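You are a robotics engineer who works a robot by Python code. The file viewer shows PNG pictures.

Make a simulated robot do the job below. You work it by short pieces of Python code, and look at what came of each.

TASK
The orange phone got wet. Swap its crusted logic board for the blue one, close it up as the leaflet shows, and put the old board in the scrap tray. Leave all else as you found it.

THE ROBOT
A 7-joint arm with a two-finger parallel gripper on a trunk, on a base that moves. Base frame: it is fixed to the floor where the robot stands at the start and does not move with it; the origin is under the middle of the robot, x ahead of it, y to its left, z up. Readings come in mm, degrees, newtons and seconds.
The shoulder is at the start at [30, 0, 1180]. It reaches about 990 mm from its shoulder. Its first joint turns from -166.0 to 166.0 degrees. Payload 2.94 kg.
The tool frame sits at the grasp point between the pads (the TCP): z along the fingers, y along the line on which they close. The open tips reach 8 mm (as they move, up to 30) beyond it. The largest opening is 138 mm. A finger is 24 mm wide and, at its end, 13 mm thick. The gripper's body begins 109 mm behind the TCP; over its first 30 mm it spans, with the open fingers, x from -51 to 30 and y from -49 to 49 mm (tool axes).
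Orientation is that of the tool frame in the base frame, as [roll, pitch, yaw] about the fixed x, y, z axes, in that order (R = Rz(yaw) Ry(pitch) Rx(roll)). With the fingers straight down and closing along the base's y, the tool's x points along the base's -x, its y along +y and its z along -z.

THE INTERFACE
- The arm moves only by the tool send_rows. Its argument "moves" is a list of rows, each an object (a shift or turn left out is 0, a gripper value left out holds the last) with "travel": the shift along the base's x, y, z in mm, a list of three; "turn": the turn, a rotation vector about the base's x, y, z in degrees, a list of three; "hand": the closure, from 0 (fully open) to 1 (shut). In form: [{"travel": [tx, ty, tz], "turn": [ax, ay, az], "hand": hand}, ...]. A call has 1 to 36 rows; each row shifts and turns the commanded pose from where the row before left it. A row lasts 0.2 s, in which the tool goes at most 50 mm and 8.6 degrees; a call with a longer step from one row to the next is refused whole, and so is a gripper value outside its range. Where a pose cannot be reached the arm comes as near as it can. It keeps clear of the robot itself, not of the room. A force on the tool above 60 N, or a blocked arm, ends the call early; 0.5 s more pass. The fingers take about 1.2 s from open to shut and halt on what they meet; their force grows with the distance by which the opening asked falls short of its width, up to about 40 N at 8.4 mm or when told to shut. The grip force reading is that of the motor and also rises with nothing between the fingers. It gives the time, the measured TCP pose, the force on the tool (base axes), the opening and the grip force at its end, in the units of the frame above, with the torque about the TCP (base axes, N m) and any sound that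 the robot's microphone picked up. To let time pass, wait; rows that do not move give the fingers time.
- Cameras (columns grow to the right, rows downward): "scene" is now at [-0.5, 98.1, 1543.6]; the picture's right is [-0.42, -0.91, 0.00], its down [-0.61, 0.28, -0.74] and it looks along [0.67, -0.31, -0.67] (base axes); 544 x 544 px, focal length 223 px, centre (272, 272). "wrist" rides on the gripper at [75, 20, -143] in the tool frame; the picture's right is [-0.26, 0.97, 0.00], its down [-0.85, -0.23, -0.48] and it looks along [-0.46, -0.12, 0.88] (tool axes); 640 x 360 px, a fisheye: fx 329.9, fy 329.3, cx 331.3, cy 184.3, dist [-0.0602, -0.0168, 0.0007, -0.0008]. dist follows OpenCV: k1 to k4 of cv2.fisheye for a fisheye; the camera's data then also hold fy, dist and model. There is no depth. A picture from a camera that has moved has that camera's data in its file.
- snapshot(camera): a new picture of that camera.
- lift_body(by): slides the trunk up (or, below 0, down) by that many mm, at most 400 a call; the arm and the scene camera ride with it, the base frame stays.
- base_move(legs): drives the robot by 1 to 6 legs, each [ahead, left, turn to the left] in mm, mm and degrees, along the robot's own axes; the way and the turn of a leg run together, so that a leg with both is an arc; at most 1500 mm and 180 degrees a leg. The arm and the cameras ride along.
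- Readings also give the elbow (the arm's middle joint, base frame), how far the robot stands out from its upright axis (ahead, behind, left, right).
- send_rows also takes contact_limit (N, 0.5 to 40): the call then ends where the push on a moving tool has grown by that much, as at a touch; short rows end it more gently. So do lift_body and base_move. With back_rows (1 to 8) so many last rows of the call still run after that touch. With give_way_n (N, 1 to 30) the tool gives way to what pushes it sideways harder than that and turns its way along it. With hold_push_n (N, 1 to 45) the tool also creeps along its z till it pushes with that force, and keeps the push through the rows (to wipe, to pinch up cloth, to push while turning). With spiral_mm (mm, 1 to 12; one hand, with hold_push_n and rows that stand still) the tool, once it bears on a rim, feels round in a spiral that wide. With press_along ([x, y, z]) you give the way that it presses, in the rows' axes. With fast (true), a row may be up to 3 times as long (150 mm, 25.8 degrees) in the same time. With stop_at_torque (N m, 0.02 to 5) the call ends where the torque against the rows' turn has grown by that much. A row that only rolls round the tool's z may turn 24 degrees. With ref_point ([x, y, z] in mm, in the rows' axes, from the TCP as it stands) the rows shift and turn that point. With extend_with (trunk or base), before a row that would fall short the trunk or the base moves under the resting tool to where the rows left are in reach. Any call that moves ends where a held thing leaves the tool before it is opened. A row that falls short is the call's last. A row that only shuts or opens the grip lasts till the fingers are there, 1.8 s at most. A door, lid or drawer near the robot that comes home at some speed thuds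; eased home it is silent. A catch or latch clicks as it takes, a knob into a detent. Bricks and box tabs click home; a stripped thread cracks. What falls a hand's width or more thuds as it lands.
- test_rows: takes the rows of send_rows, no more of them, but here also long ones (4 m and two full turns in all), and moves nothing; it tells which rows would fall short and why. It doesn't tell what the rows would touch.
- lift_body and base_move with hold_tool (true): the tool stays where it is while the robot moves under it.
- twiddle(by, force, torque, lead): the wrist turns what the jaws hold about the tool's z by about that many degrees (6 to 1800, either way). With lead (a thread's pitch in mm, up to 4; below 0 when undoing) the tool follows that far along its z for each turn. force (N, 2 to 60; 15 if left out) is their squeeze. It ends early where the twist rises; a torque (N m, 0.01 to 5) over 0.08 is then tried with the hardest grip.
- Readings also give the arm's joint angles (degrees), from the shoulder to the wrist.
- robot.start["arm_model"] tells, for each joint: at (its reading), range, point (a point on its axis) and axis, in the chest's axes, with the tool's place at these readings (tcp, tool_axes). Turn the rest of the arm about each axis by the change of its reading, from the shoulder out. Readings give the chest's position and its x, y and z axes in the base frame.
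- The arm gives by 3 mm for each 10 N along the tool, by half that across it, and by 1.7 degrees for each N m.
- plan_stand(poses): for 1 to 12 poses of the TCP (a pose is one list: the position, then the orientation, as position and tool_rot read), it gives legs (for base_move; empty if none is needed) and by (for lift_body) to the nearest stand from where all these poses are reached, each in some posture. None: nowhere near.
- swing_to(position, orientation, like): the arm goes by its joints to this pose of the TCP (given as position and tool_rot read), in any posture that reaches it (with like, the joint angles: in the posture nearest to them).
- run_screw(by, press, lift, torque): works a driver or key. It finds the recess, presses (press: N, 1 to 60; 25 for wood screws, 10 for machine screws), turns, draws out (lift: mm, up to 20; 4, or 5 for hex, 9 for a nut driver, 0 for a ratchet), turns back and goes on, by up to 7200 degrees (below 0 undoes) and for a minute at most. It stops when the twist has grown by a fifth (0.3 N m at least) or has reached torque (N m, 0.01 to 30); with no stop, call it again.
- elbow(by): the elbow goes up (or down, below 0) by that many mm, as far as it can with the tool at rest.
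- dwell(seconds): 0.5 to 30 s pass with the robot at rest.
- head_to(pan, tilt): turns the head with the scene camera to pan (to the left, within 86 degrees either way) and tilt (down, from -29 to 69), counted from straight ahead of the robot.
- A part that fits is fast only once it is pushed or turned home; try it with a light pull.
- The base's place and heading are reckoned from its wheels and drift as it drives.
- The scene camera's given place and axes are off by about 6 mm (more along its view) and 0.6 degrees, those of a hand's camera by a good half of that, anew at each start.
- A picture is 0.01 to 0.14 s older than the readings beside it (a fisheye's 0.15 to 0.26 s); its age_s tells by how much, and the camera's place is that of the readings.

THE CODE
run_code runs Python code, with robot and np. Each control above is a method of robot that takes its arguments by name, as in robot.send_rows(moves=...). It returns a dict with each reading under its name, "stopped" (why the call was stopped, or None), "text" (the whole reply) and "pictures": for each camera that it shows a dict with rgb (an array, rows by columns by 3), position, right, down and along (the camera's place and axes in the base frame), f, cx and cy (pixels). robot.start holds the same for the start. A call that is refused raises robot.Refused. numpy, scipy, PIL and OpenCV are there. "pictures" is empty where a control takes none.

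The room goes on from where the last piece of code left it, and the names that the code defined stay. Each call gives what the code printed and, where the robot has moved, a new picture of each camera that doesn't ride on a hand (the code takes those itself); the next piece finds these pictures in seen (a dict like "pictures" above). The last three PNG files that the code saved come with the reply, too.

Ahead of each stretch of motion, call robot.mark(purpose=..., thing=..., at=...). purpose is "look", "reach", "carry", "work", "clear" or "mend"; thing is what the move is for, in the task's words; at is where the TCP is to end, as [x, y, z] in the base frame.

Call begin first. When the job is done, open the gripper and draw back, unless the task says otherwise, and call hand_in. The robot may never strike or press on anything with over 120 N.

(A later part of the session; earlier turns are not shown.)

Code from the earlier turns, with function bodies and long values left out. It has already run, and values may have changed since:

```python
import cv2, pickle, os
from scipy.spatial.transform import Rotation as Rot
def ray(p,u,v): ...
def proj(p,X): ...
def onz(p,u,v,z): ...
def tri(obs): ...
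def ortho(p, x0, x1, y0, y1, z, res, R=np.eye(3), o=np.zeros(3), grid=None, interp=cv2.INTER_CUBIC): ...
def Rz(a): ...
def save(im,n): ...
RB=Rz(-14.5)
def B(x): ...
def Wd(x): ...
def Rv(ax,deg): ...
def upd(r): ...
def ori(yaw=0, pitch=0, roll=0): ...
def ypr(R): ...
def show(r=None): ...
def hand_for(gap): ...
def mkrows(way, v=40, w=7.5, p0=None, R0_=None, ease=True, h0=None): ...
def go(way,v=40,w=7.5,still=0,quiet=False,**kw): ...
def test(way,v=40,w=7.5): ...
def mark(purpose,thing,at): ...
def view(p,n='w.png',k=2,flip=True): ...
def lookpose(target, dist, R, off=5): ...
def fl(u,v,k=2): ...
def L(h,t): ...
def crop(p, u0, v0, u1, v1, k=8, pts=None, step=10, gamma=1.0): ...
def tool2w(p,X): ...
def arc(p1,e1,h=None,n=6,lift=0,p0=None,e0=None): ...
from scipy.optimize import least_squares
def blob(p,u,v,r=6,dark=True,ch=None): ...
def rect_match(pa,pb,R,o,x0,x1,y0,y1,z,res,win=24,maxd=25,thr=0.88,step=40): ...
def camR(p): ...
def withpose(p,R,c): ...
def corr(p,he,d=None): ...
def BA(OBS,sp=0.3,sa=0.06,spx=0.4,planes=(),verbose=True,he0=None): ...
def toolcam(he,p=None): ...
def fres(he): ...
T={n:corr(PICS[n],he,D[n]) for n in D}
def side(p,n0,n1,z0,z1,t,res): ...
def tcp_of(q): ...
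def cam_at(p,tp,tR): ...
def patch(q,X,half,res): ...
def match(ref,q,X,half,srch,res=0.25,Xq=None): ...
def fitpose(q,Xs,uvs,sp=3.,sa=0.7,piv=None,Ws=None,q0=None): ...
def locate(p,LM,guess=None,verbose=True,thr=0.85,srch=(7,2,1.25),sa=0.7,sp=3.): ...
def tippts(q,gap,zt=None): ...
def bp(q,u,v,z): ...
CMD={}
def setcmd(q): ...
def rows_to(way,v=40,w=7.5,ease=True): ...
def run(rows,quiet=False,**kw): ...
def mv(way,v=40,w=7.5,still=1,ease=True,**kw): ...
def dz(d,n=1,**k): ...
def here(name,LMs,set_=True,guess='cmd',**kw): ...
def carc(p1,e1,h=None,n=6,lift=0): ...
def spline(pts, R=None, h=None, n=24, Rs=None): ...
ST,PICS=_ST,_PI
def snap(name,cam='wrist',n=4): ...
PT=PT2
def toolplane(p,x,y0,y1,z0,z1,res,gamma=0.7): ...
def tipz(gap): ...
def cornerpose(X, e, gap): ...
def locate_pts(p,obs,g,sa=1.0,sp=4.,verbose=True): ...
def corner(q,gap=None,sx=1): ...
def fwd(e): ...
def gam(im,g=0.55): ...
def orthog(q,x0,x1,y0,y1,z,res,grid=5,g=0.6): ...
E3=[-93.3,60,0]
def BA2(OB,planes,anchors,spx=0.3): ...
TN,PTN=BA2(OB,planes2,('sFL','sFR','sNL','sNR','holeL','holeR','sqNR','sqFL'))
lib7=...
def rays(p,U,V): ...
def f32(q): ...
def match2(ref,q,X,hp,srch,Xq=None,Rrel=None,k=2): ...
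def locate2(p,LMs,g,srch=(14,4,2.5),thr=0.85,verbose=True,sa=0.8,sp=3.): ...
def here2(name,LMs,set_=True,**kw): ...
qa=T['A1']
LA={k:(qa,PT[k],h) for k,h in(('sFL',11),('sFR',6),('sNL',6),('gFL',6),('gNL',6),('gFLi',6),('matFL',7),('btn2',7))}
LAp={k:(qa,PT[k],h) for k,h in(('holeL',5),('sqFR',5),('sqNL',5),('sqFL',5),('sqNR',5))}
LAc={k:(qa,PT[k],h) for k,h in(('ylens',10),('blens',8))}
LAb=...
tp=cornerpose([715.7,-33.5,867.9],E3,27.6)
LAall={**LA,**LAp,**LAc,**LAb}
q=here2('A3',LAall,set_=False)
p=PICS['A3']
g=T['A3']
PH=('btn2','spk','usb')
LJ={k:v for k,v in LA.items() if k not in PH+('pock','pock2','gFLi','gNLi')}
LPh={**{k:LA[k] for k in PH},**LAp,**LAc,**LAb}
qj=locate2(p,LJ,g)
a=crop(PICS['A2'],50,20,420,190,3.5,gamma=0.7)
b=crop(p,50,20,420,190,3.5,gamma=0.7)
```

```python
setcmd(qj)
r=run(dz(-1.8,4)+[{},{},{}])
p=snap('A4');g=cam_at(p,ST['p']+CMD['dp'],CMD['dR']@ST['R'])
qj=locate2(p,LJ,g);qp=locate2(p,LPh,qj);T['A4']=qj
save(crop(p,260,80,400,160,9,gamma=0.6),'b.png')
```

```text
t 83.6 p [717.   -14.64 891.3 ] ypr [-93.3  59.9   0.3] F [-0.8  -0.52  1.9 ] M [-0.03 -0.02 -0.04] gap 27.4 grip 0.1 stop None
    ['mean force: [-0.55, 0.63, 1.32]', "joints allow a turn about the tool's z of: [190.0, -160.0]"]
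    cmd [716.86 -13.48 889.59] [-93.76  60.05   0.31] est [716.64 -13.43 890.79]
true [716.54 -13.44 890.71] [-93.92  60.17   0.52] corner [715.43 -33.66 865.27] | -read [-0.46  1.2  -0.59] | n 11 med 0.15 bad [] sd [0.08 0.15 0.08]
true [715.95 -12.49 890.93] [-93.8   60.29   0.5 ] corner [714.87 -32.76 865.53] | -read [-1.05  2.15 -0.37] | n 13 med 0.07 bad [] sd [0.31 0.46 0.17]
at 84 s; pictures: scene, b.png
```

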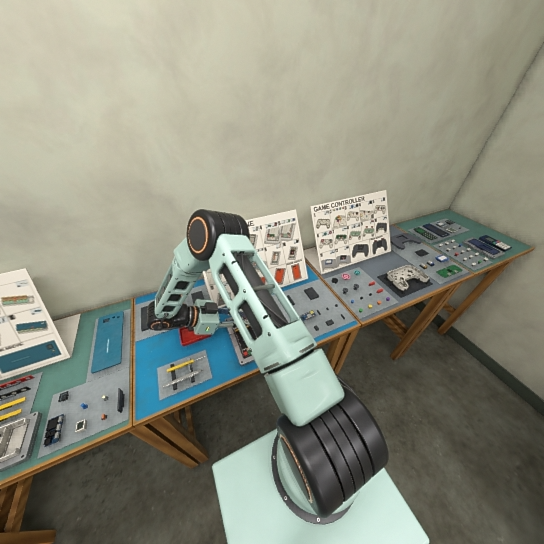

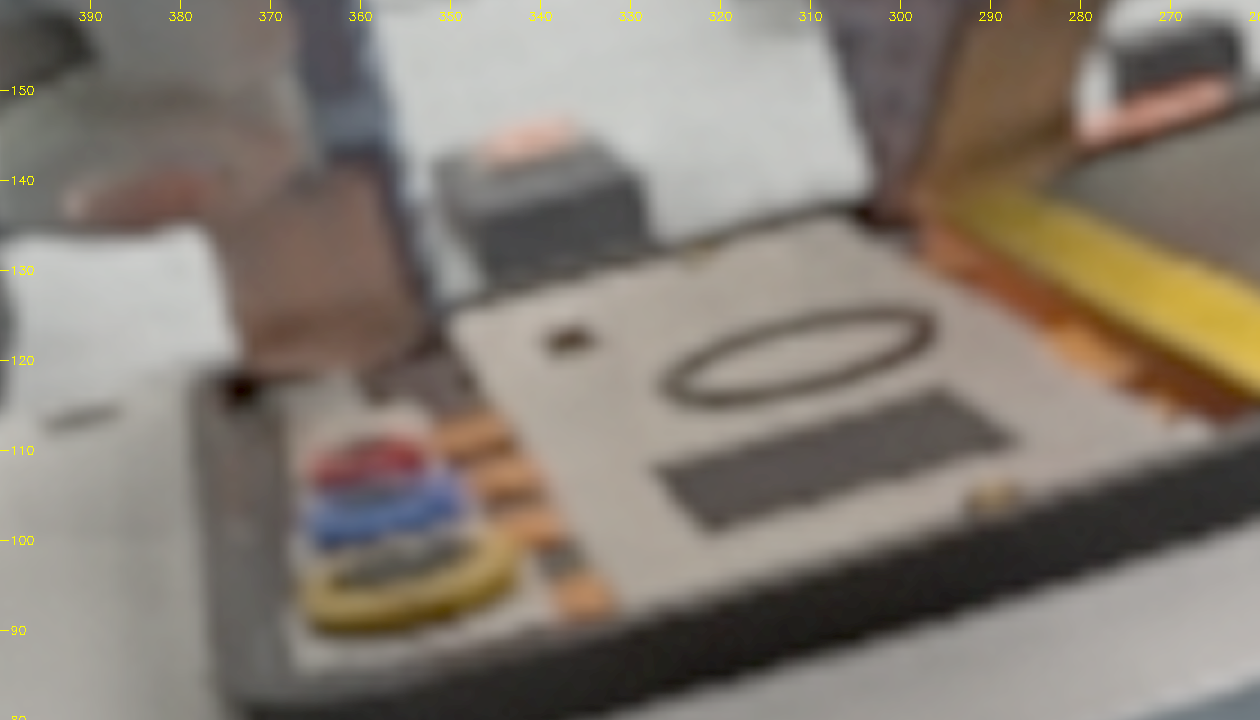

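```python
r=run([{'travel':list(Wd([0.5,-0.4,-0.7]))},{'hand':hand_for(22.8)}]);upd(robot.dwell(seconds=0.5));show()
p=snap('A5');g=cam_at(p,ST['p']+CMD['dp'],CMD['dR']@ST['R'])
qj=locate2(p,LJ,g);qp=locate2(p,LPh,qj);T['A5']=qj
save(crop(p,260,80,400,160,9,gamma=0.6),'b.png')
```

```text
t 84.3 p [717.65 -13.13 891.1 ] ypr [-93.4  60.    0.4] F [-1.02 -0.06  2.4 ] M [ 0.    0.03 -0.05] gap 25.4 grip 8.6 stop None
    ["joints allow a turn about the tool's z of: [190.0, -160.0]"]
    cmd [717.36 -13.88 888.89] [-93.76  60.05   0.31] est [717.28 -11.92 890.59]
t 84.8 p [717.74 -13.11 891.1 ] ypr [-93.4  60.1   0.3] F [-0.29  0.34  2.7 ] M [-0.03  0.01  0.02] gap 25.4 grip 7.6 stop None
    ['mean force: [-0.69, 0.21, 2.63]']
true [717.38 -13.55 890.51] [-94.    60.26   0.55] corner [716.25 -33.76 865.13] | -read [-0.37 -0.44 -0.59] | n 11 med 0.21 bad [] sd [0.09 0.16 0.08]
true [717.01 -12.59 890.76] [-93.84  60.36   0.58] corner [715.96 -32.85 865.41] | -read [-0.73  0.52 -0.34] | n 13 med 0.1 bad [] sd [0.31 0.46 0.17]
at 85 s; pictures: scene, b.png
```

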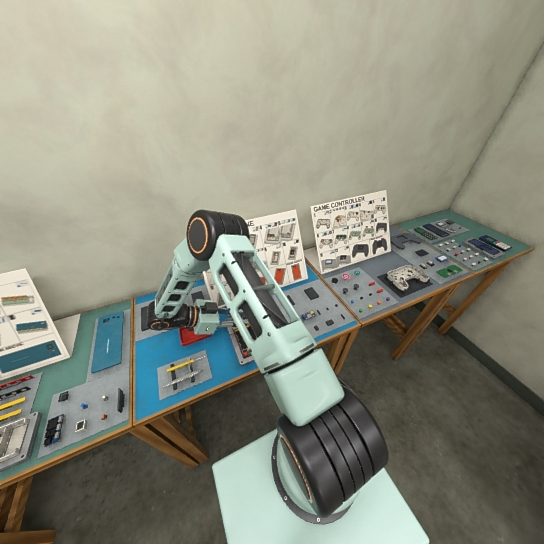

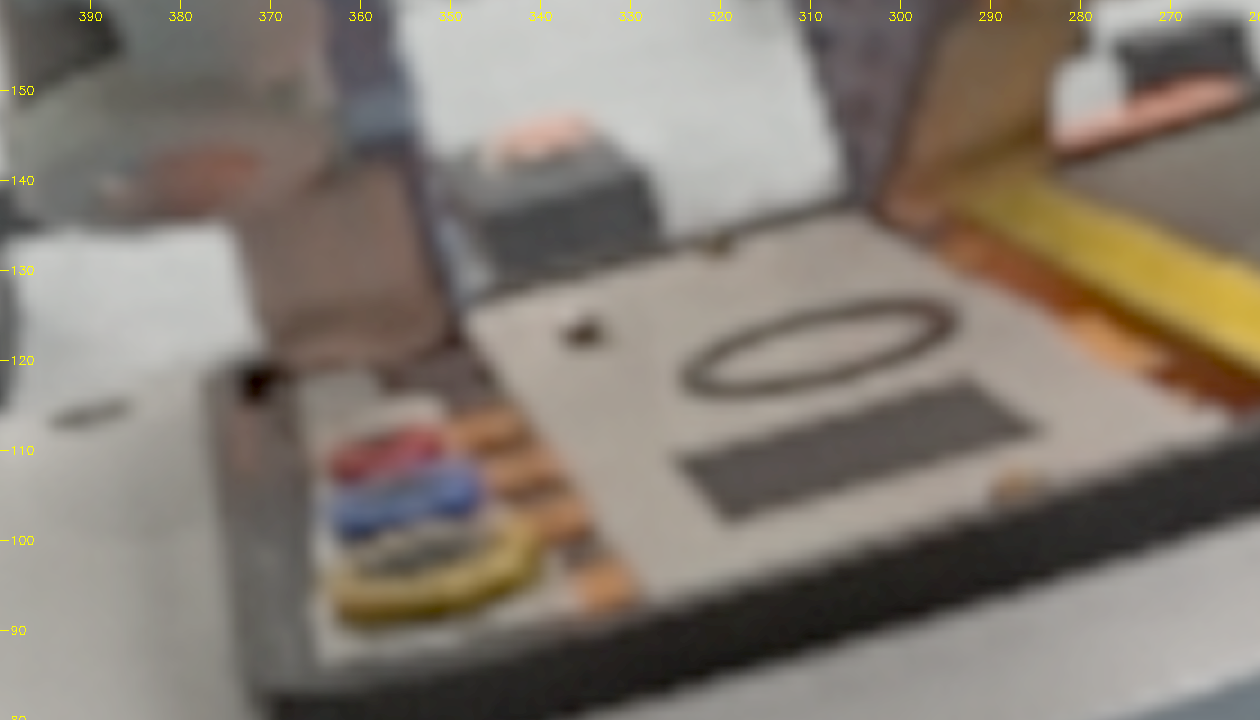

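```python
mark('work','plate',CMD['p']+[0,0,6])
r=run(dz(5.5,11)+[{},{}],contact_limit=15)
p=snap('A6');g=cam_at(p,ST['p']+CMD['dp'],CMD['dR']@ST['R'])
qj=locate2(p,LJ,g);T['A6']=qj
save(crop(p,220,60,400,160,7,gamma=0.6),'b.png')
```

```text
t 87.6 p [717.51 -13.79 895.2 ] ypr [-93.3  60.    0.3] F [0.96 1.49 0.7 ] M [ 0.02 -0.01 -0.02] gap 25.1 grip 6.1 stop None
    ['mean force: [0.15, 0.25, -0.94]', "joints allow a turn about the tool's z of: [220.0, -160.0]"]
    cmd [717.36 -13.88 894.39] [-93.76  60.05   0.31] est [717.14 -12.58 894.69]
true [717.67 -13.54 894.47] [-93.92  60.22   0.44] corner [716.52 -33.72 869.08] | -read [ 0.16  0.25 -0.73] | n 10 med 0.1 bad ['rA'] sd [0.09 0.15 0.07]
at 88 s; pictures: scene, b.png
```

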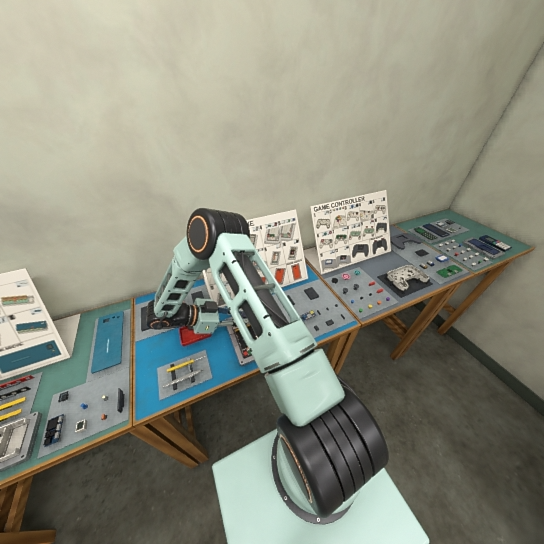

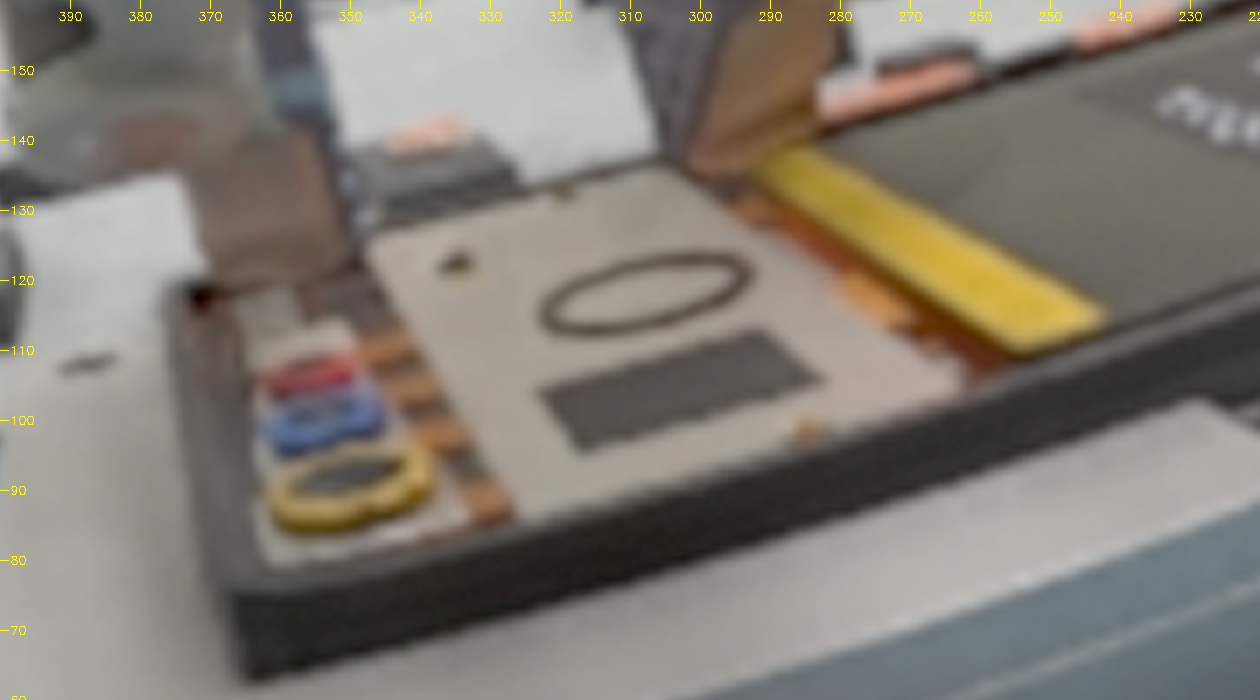

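```python
mark('mend','orange phone',CMD['p']+[0,0,-4.5])
r=run(dz(-4.6,6)+[{},{},{}],contact_limit=6)
p=snap('A7');g=cam_at(p,ST['p']+CMD['dp'],CMD['dR']@ST['R'])
qj=locate2(p,LJ,g);qp=locate2(p,LPh,qj);T['A7']=qj
save(crop(p,220,60,400,160,7,gamma=0.6),'b.png')
```

```text
t 89.6 p [720.06 -14.88 890.6 ] ypr [-93.3  60.2   0.3] F [0.09 0.44 3.3 ] M [-0.01  0.03  0.03] gap 24.3 grip 5.9 stop None
    ['mean force: [-0.14, 0.32, 2.78]', "joints allow a turn about the tool's z of: [190.0, -160.0]"]
    cmd [717.36 -13.88 889.79] [-93.76  60.05   0.31] est [719.7  -13.68 890.09]
true [717.71 -13.05 890.65] [-93.93  60.3    0.52] corner [716.6  -33.25 865.3 ] | -read [-2.35  1.83  0.05] | n 11 med 0.22 bad [] sd [0.09 0.17 0.08]
true [717.24 -12.4  890.96] [-93.83  60.4    0.61] corner [716.21 -32.65 865.64] | -read [-2.82  2.49  0.36] | n 12 med 0.1 bad [] sd [0.32 0.5  0.18]
at 90 s; pictures: scene, b.png
```

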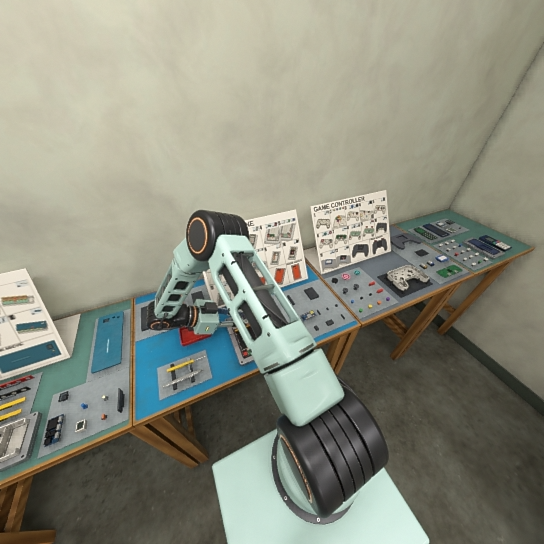

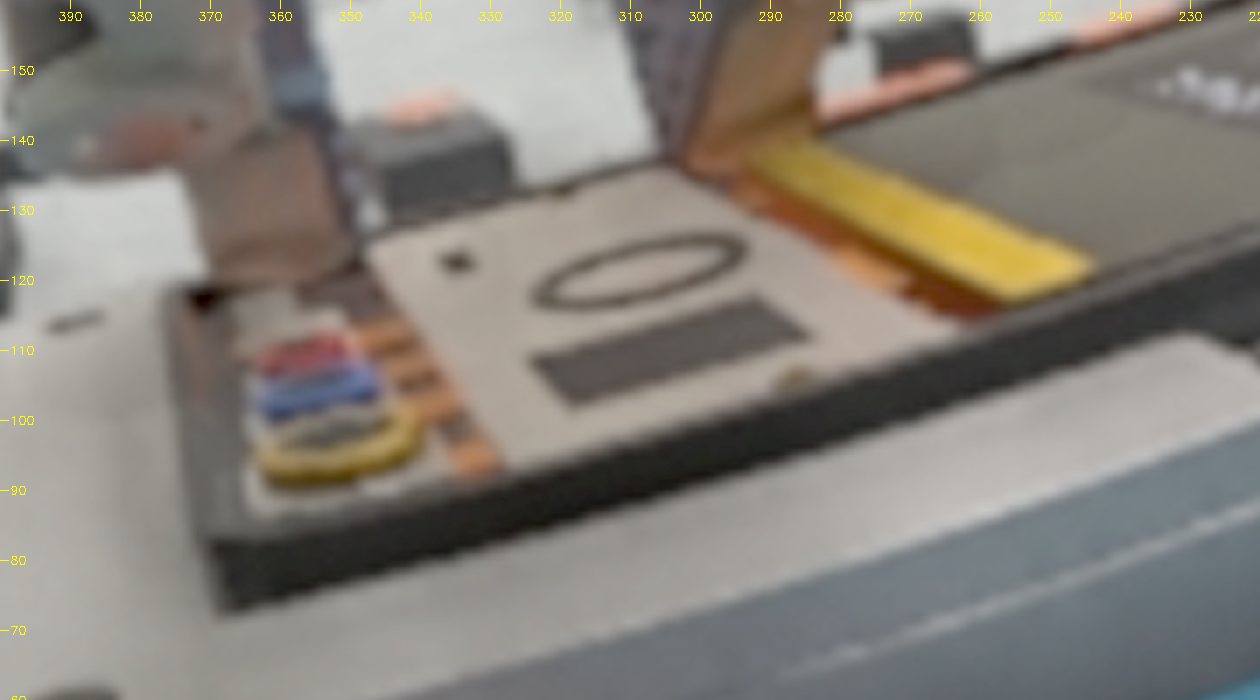

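```python
mark('work','plate',CMD['p']+[2,0,3])
r=run([{'hand':hand_for(27.5)},{'travel':list(Wd([-0.3,-0.7,-0.6]))},{},{'hand':hand_for(21.5)},{}])
r=run([{'travel':list(Wd([0.6,0,0.25]))} for _ in range(4)]+[{},{},{}])
p=snap('A8');g=cam_at(p,ST['p']+CMD['dp'],CMD['dR']@ST['R'])
qj=locate2(p,LJ,g);qp=locate2(p,LPh,qj);T['A8']=qj
save(crop(p,220,60,400,160,7,gamma=0.6),'b.png')
```

```text
t 91.0 p [717.97 -14.39 890.5 ] ypr [-93.3  60.    0.4] F [-0.15  0.58  5.8 ] M [-0.09  0.09 -0.01] gap 25.3 grip 11.0 stop None
    ['mean force: [0.34, 0.68, 4.14]', "joints allow a turn about the tool's z of: [190.0, -160.0]"]
    cmd [717.06 -14.58 889.19] [-93.76  60.05   0.31] est [717.61 -13.18 889.99]
t 92.5 p [717.48 -13.28 891.2 ] ypr [-93.1  59.9  -0.2] F [-5.65  2.67  3.2 ] M [-0.04  0.1  -0.04] gap 25.3 grip 10.4 stop None
    ['mean force: [-4.19, 3.22, 3.69]', "joints allow a turn about the tool's z of: [190.0, -160.0]"]
    cmd [719.46 -14.58 890.19] [-93.76  60.05   0.31] est [717.11 -12.07 890.69]
true [717.81 -13.63 890.53] [-93.71  59.95   0.11] corner [716.56 -33.7  865.03] | -read [ 0.33 -0.35 -0.67] | n 11 med 0.21 bad [] sd [0.08 0.17 0.08]
true [717.18 -12.85 890.71] [-93.67  59.98  -0.02] corner [715.88 -32.93 865.23] | -read [-0.3   0.43 -0.49] | n 13 med 0.11 bad [] sd [0.33 0.47 0.17]
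at 93 s; pictures: scene, b.png
```

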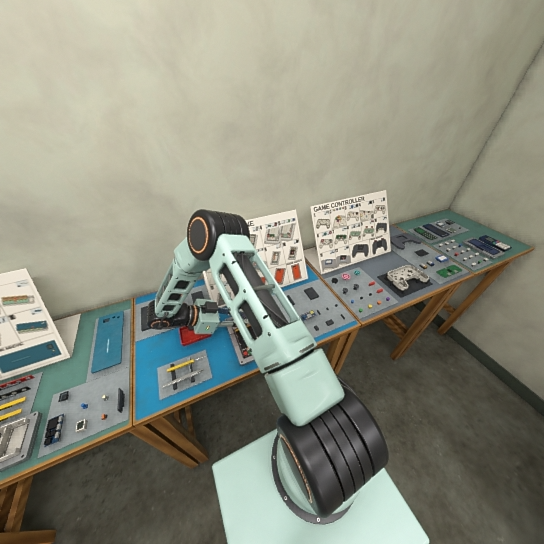

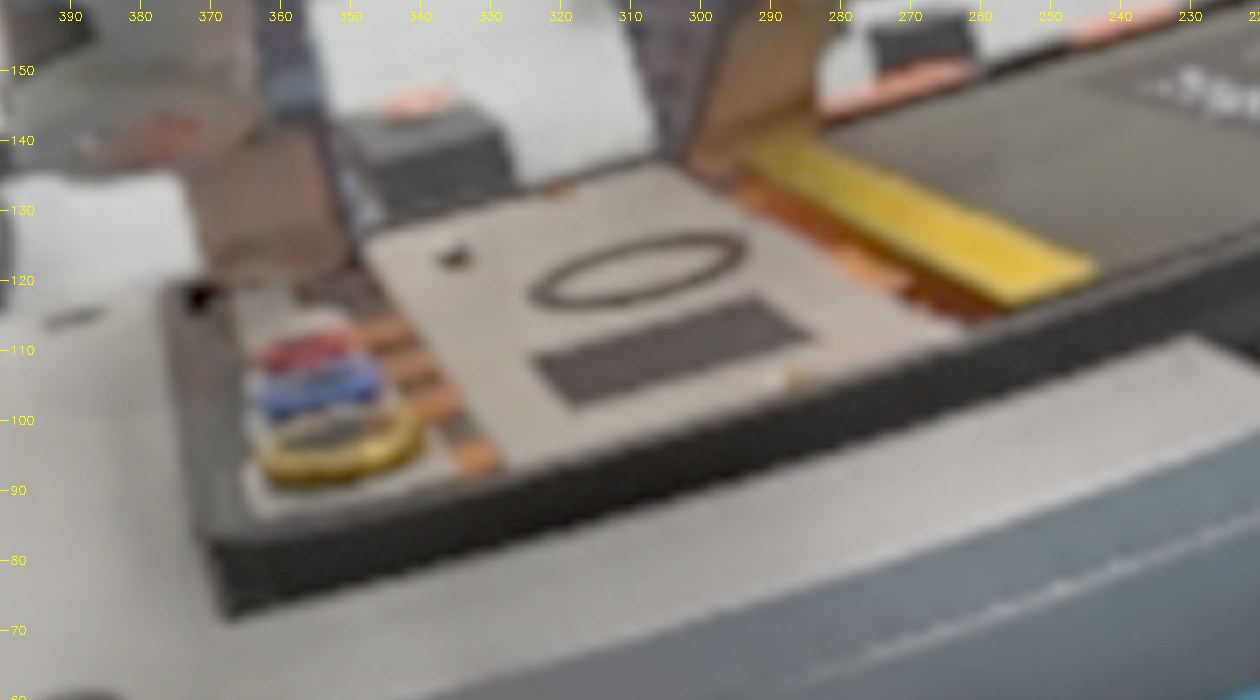

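```python
r=run([{'travel':list(Wd([0.6,0.15,0.4]))} for _ in range(3)]+dz(2.4,4)+[{},{}])
p=snap('A9');g=cam_at(p,ST['p']+CMD['dp'],CMD['dR']@ST['R'])
qj=locate2(p,LJ,g);qp=locate2(p,LPh,qj);T['A9']=qj
save(crop(p,220,60,400,160,7,gamma=0.6),'b.png')
```

```text
t 94.5 p [723.38 -14.54 894.1 ] ypr [-92.9  59.8  -0.1] F [ 0.57 -0.99 -0.3 ] M [-0.01  0.01  0.03] gap 21.7 grip 0.1 stop stopped in row 8: the held thing left the tool; the commanded pose is now the measured one
    ["joints allow a turn about the tool's z of: [220.0, -160.0]", 'stopped in row 8: the held thing left the tool; the commanded pose is now the measured one']
    cmd [723.02 -13.33 893.59] [-93.46  59.75   0.11] est [723.02 -13.33 893.59]
true [722.35 -14.46 893.56] [-93.62  59.97   0.24] corner [721.21 -34.43 868.14] | -read [-1.04  0.08 -0.54] | n 12 med 0.16 bad [] sd [0.08 0.18 0.08]
true [721.94 -13.44 893.69] [-93.41  59.97   0.23] corner [720.87 -33.41 868.27] | -read [-1.44  1.1  -0.41] | n 11 med 0.11 bad [] sd [0.42 0.6  0.25]
at 95 s; pictures: scene, b.png
```

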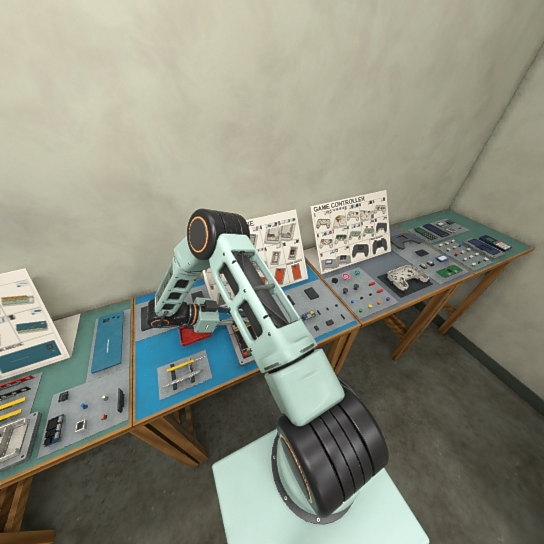

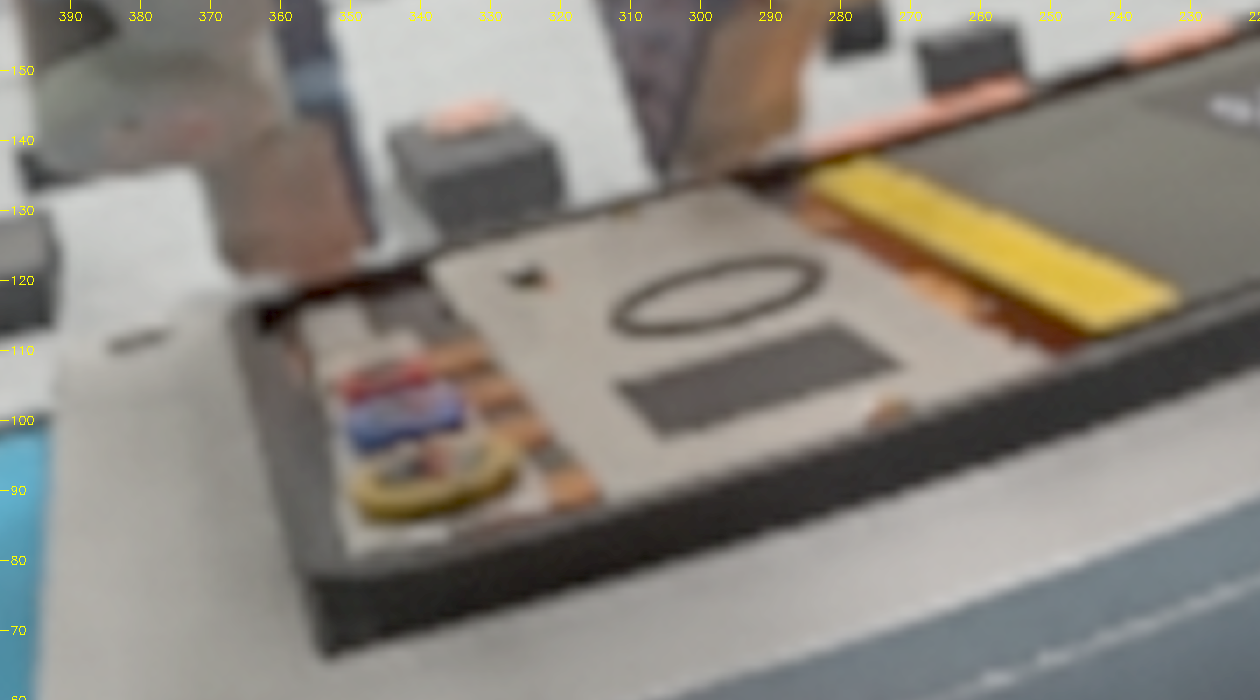

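```python
setcmd(qj)
E3=[-93.6,60,0]
mark('mend','plate',cornerpose([716.3,-34,865.2],E3,25.4))
tp=cornerpose([716.0,-34.0,868.2],E3,27.6)
r=run(rows_to([(tp,ori(*E3),hand_for(27.8))],v=3)+dz(-6,8)+[{},{}])
p=snap('A10');g=cam_at(p,ST['p']+CMD['dp'],CMD['dR']@ST['R'])
qj=locate2(p,LJ,g);qp=locate2(p,LPh,qj);T['A10']=qj
save(crop(p,220,60,400,160,7,gamma=0.6),'b.png')
```

```text
t 97.2 p [718.41 -14.49 890.7 ] ypr [-93.3  60.1   0.3] F [-2.72  0.12  7.4 ] M [-0.11 -0.04 -0.03] gap 27.1 grip 0.0 stop None
    ['mean force: [-1.19, 1.56, 6.77]', "joints allow a turn about the tool's z of: [220.0, -160.0]"]
    cmd [717.27 -13.86 887.71] [-93.6  60.    0. ] est [717.37 -14.41 890.16]
true [716.92 -13.45 890.01] [-93.84  60.33   0.39] corner [715.77 -33.73 864.63] | -read [-1.49  1.03 -0.69] | n 11 med 0.21 bad ['r3'] sd [0.08 0.15 0.08]
true [716.24 -12.87 890.21] [-93.83  60.43   0.51] corner [715.15 -33.21 864.87] | -read [-2.17  1.61 -0.49] | n 11 med 0.1 bad [] sd [0.32 0.5  0.17]
at 97 s; pictures: scene, b.png
```

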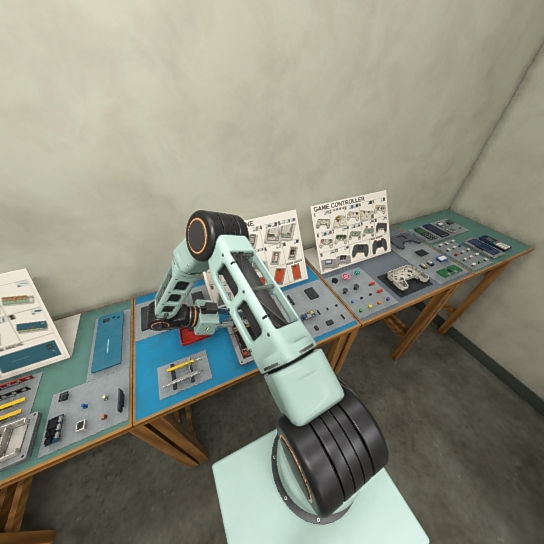

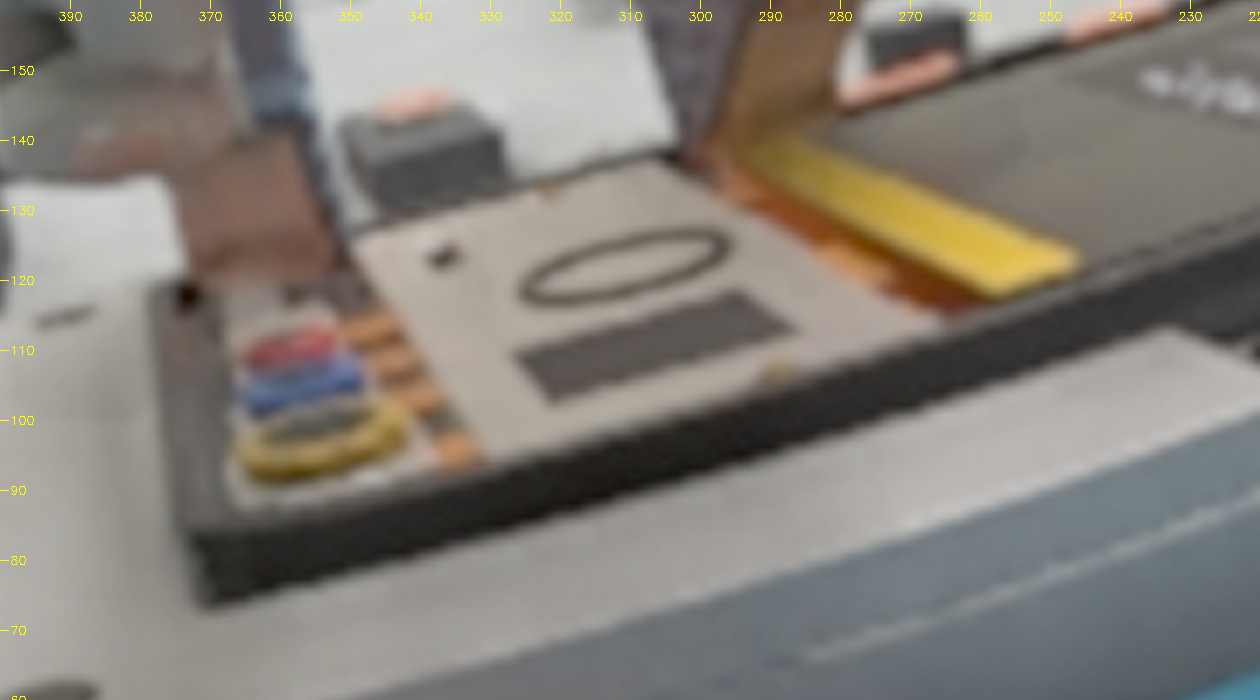

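```python
mark('work','plate',CMD['p']+[3,0,2])
r=run([{'travel':list(Wd([0.4,0,0])),'hand':hand_for(18.5)},{},{},{}])
def look_phone(name,cr=(220,60,400,160,7)):
    p=snap(name);g=cam_at(p,ST['p']+CMD['dp'],CMD['dR']@ST['R'])
    qj=locate2(p,LJ,g);qp=locate2(p,LPh,qj);T[name]=qj;T[name+'p']=qp
    save(crop(p,*cr,gamma=0.6),'b.png');return qj,qp
qj,qp=look_phone('A11')
```

```text
t 98.6 p [718.77 -13.46 889.2 ] ypr [-93.1  60.2  -0.3] F [-0.06  1.43  7.8 ] M [-0.18 -0.07 -0.05] gap 25.1 grip 22.6 stop None
    ['mean force: [0.85, 1.6, 7.62]', "joints allow a turn about the tool's z of: [220.0, -160.0]"]
    cmd [717.67 -13.86 887.71] [-93.6  60.    0. ] est [717.73 -13.38 888.66]
true [717.78 -13.47 889.65] [-93.6   60.35  -0.11] corner [716.45 -33.7  864.3 ] | -read [-0.98 -0.    0.45] | n 11 med 0.17 bad ['r3'] sd [0.09 0.16 0.08]
true [717.31 -12.15 889.92] [-93.48  60.53   0.04] corner [716.09 -32.47 864.63] | -read [-1.46  1.31  0.72] | n 12 med 0.15 bad [] sd [0.4  0.58 0.2 ]
at 99 s; pictures: scene, b.png
```

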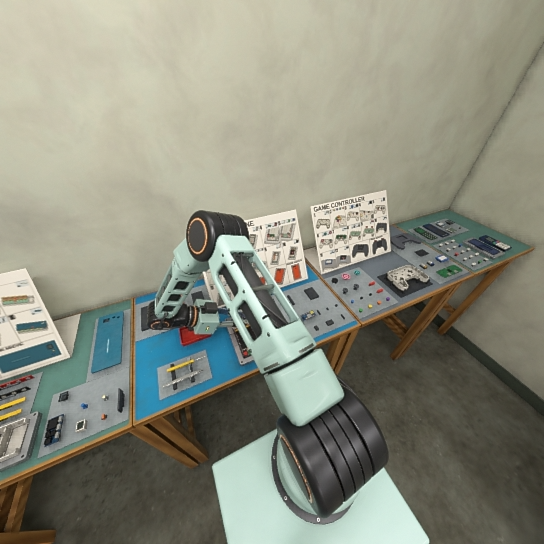

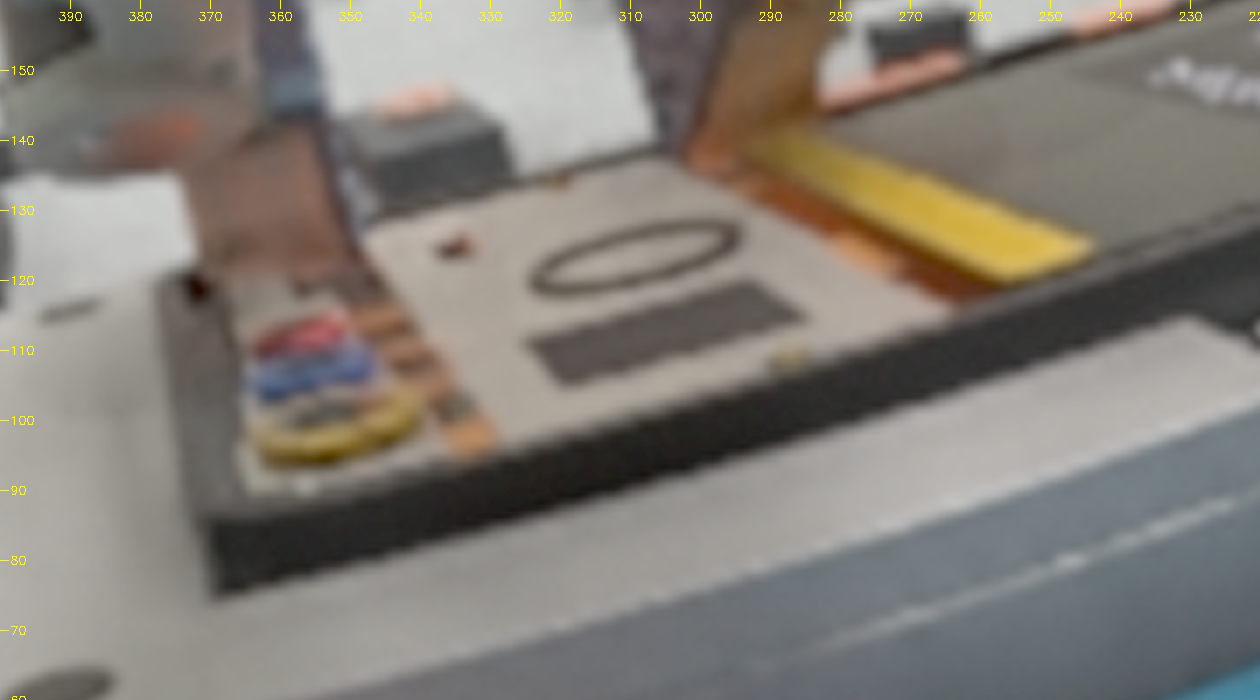

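```python
def step(d,n=3,turn=None,**kw):
    rows=[{'travel':list(Wd(np.array(d,float)/n)),**({'turn':list(Wd(np.array(turn,float)/n))} if turn is not None else {})} for _ in range(n)]+[{},{}]
    r=run(rows,quiet=True,**kw); mf=[l for l in r['text'].split('\n') if l.startswith('mean force')]
    f=B(eval(mf[0].split(':')[1])) if mf else ST['f']; hd=[l for l in r['text'].split('\n') if l.startswith('heard')]
    print('cmd',CMD['p'],'F',f,'M',B(r['moment']),'gap',r['finger_gap'],'grip',r['gripper_force'],hd,r['stopped'] or ''); return f,bool(hd),r
for i in range(3):
    f,h,r=step([2,0,0.3])
    if h or r['stopped'] or f[0]<-13: break
if not h and not r['stopped']:
    for i in range(4):
        f,h,r=step([0,0,1.3],2)
        if h or r['stopped'] or f[2]<-1.5: break
qj,qp=look_phone('A12')
```

```text
cmd [719.67 -13.86 888.01] F [-2.72  0.97  7.13] M [-0.16 -0.05  0.03] gap 25.1 grip 23.3 [] 
cmd [721.67 -13.86 888.31] F [-6.17  2.34  7.58] M [-0.13 -0.02  0.01] gap 25.1 grip 23.6 [] 
cmd [723.67 -13.86 888.61] F [-11.55   0.89   5.49] M [-0.12  0.06 -0.04] gap 25.1 grip 23.8 [] 
cmd [723.67 -13.86 889.91] F [-10.13   0.08   2.87] M [-0.12  0.02 -0.08] gap 25.1 grip 24.0 [] 
cmd [723.67 -13.86 891.21] F [-8.25  1.58  0.78] M [-0.06  0.08 -0.07] gap 25.1 grip 23.5 [] 
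cmd [723.67 -13.86 892.51] F [-10.83   1.14  -2.85] M [ 0.01  0.23 -0.1 ] gap 25.1 grip 23.3 [] 
true [718.45 -13.71 890.11] [-92.09  59.87  -2.21] corner [716.56 -33.7  864.6 ] | -read [-0.49  0.43 -0.59] | n 10 med 0.12 bad [] sd [0.09 0.17 0.08]
true [717.63 -12.79 890.15] [-92.9   59.81  -1.32] corner [715.93 -32.76 864.61] | -read [-1.31  1.35 -0.55] | n 13 med 0.12 bad [] sd [0.36 0.54 0.19]
at 105 s; pictures: scene, b.png
```

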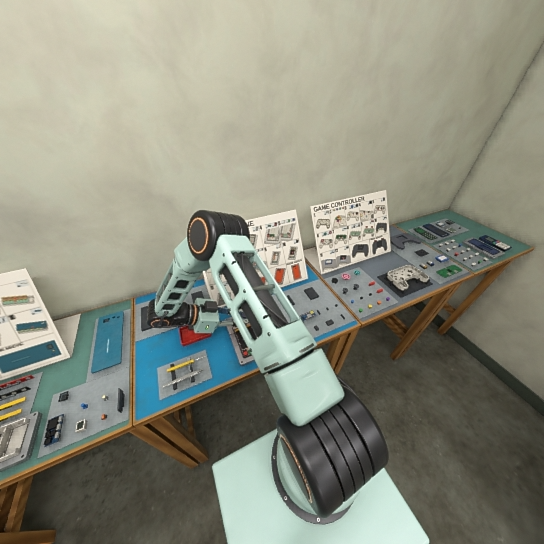

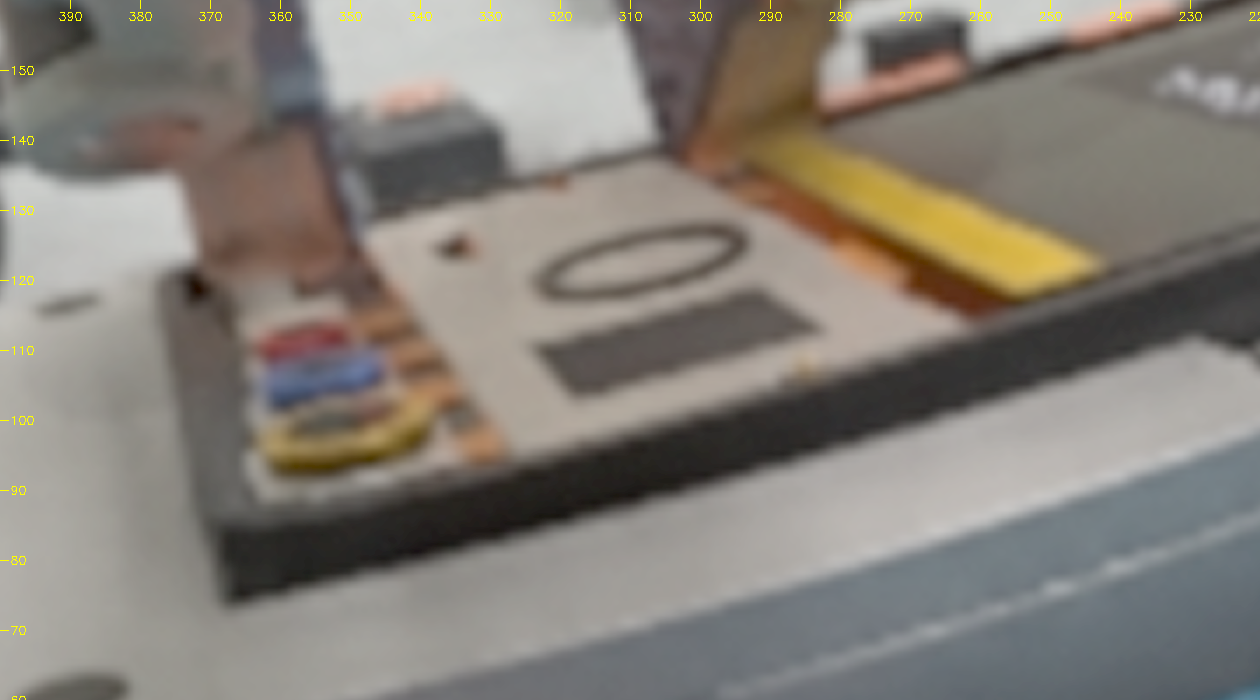

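```python
last=-2.85
for i in range(4):
    f,h,r=step([0,0,1.0],2)
    if h or r['stopped'] or f[2]>last+0.5: break
    last=f[2]
qj,qp=look_phone('A13',(50,40,420,190,3.5))
```

```text
cmd [723.67 -13.86 893.51] F [-7.48  1.16 -3.33] M [ 0.12  0.26 -0.15] gap 25.1 grip 22.9 ['heard: pop'] 
true [718.84 -13.59 891.53] [-92.15  59.6   -2.12] corner [716.97 -33.46 865.92] | -read [-0.49  0.86 -0.57] | n 11 med 0.18 bad ['r3'] sd [0.08 0.19 0.08]
true [718.09 -13.58 890.95] [-92.24  58.84  -2.28] corner [716.13 -33.1  865.09] | -read [-1.24  0.88 -1.15] | n 8 med 0.14 bad [] sd [0.42 0.57 0.23]
at 106 s; pictures: scene, b.png
```

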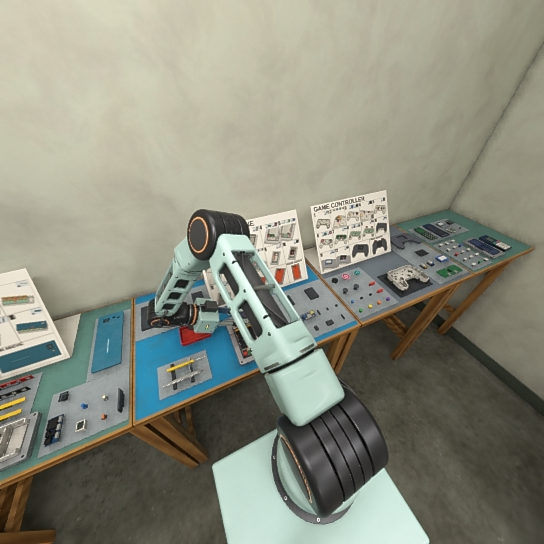

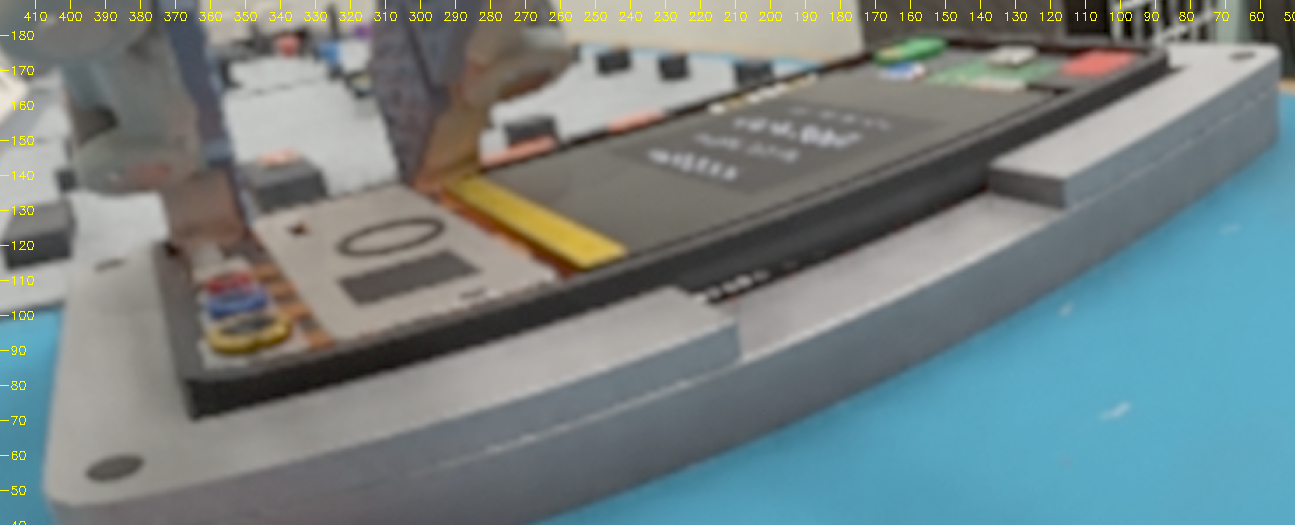

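```python
f,h,r=step([-5.6,0,-0.6],4)
f,h,r=step([0,0,5],4)
qj,qp=look_phone('A14',(50,40,420,190,3.5))
save(crop(PICS['A14'],220,60,400,160,7,gamma=0.6),'a.png')
```

```text
cmd [718.07 -13.86 892.91] F [ 0.33  0.44 -0.25] M [ 0.04  0.   -0.02] gap 25.1 grip 23.7 [] 
cmd [718.07 -13.86 897.91] F [ 0.15 -0.12 -0.36] M [-0.01 -0.   -0.01] gap 25.1 grip 24.1 [] 
true [716.8  -14.19 896.69] [-93.15  60.02  -0.43] corner [715.47 -34.27 871.22] | -read [-2.29  0.53 -0.11] | n 11 med 0.04 bad [] sd [0.08 0.14 0.07]
true [716.77 -13.65 896.68] [-93.23  60.    -0.46] corner [715.39 -33.73 871.21] | -read [-2.33  1.07 -0.12] | n 7 med 0.02 bad [] sd [0.36 0.52 0.21]
at 108 s; pictures: scene, b.png, a.png
```

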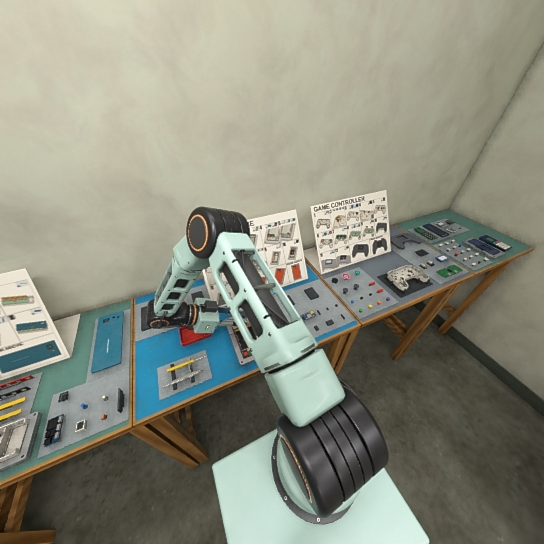

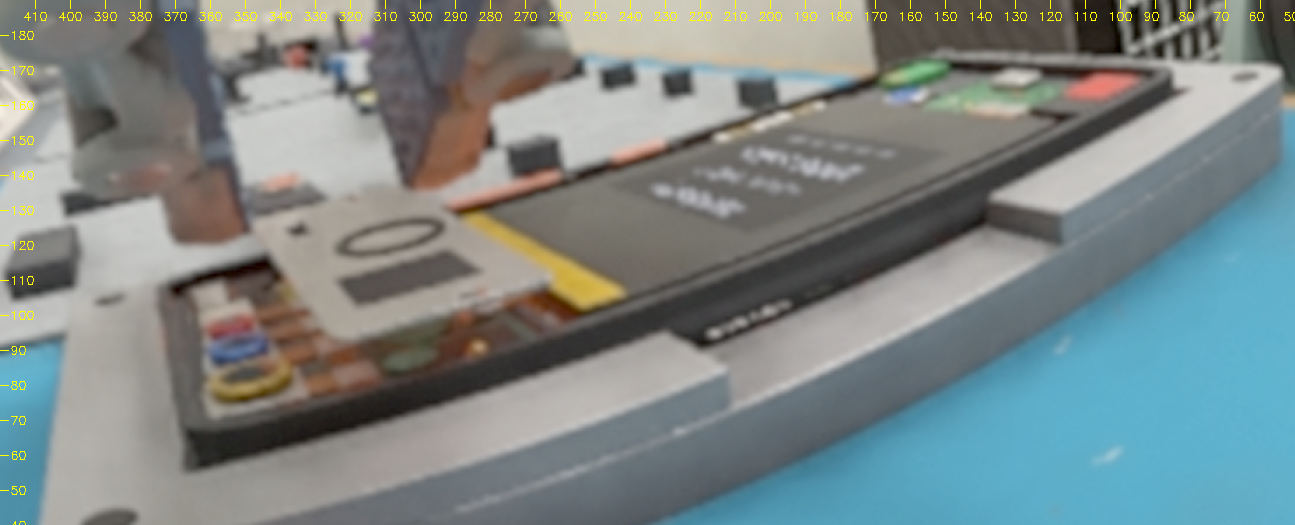

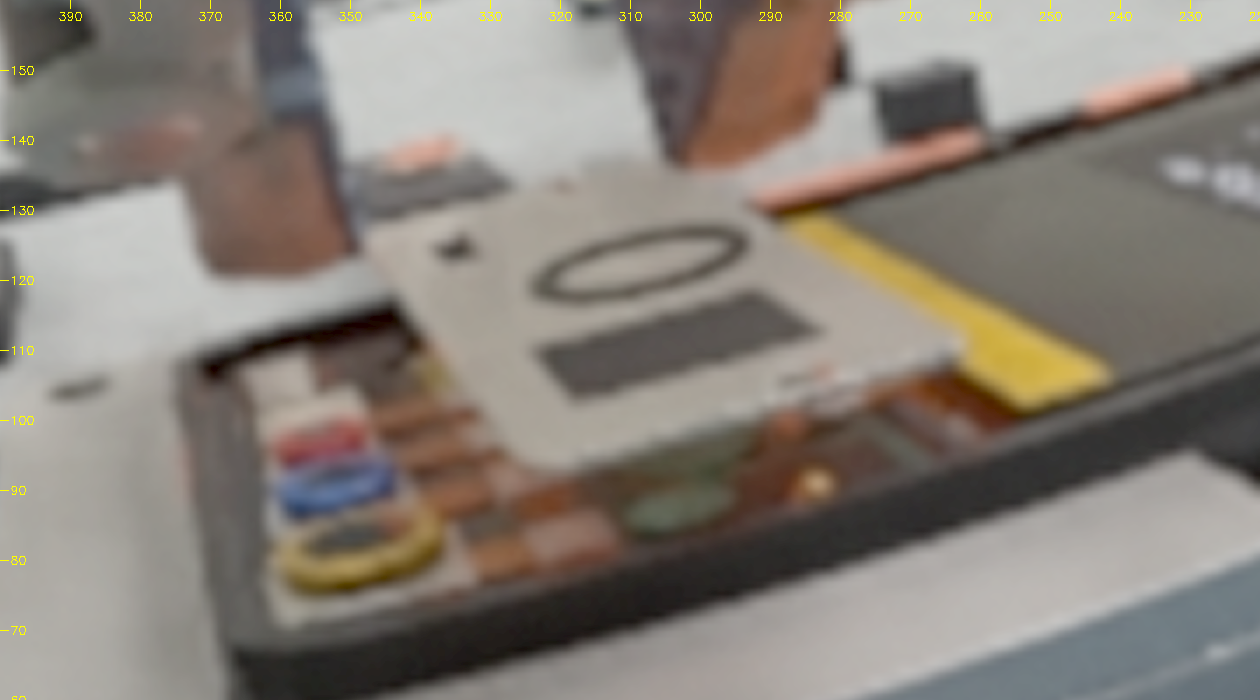

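```python
setcmd(qj)
GR={}
def grasp_rel(q,Xc,yaw=-1.0):
    # part frame (origin Xc, axes of the phone) in the tool frame
    return dict(R=q['true_R'].T@Rz(yaw),p=q['true_R'].T@(np.array(Xc,float)-q['true_p']))
def tool_for(gr,X,yaw=-1.0,Rp=None):
    R=(Rz(yaw) if Rp is None else Rp)@gr['R'].T; return np.array(X,float)-R@gr['p'],R
PLC=np.array([716.5,-1.2,866.6])
GR['plate']=grasp_rel(T['A12p'],PLC)
print([bp(T['S8'],*proj(T['S8'],Wd(x)),858.8) for x in([778.5,-113,858.5],[763,-113,858.5],[778,-156.5,858.5],[762.5,-156.5,858.5])])
RBc=np.array([770.3,-134.5,858.8])
tp,R=tool_for(GR['plate'],RBc+[0,0,6]); print(tp,ypr(R))
mark('carry','plate',tp-[0,0,5])
way=spline([CMD['p']+[0,0,18],tp+[0,0,26],tp],R=ypr(R))
rows=rows_to(way,v=25);print(robot.test_rows(moves=rows+dz(-8))['text'])
r=run(rows+[{},{}])
p=snap('A15');view(p)
g=cam_at(p,ST['p']+CMD['dp'],CMD['dR']@ST['R'])
RBk=np.array([[778.3,-112.7,858.8],[762.7,-112.9,858.8],[778,-156.2,858.8],[762.3,-156.4,858.8]])
save(crop(p,220,40,400,160,7,pts=proj(g,RBk@RB.T),gamma=0.7),'b.png')
```

```text
[array([ 778.29, -112.79,  858.8 ]), array([ 762.82, -112.79,  858.8 ]), array([ 777.79, -156.22,  858.8 ]), array([ 762.32, -156.22,  858.8 ])]
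[ 771.43 -146.09  888.35] [-92.9   59.81  -1.32]
every row is in reach
t 110.2 p [ 772.51 -145.41  891.1 ] ypr [-92.5  59.9  -1.1] F [-0.54  0.48  0.  ] M [ 0.01 -0.02  0.01] gap 25.1 grip 23.4 stop None
    ['mean force: [0.2, -0.17, -0.56]', "joints allow a turn about the tool's z of: [200.0, -150.0]"]
    cmd [ 771.43 -146.09  888.35] [-92.9   59.81  -1.32] est [ 770.23 -144.87  890.99]
at 110 s; pictures: scene, w.png, b.png
```

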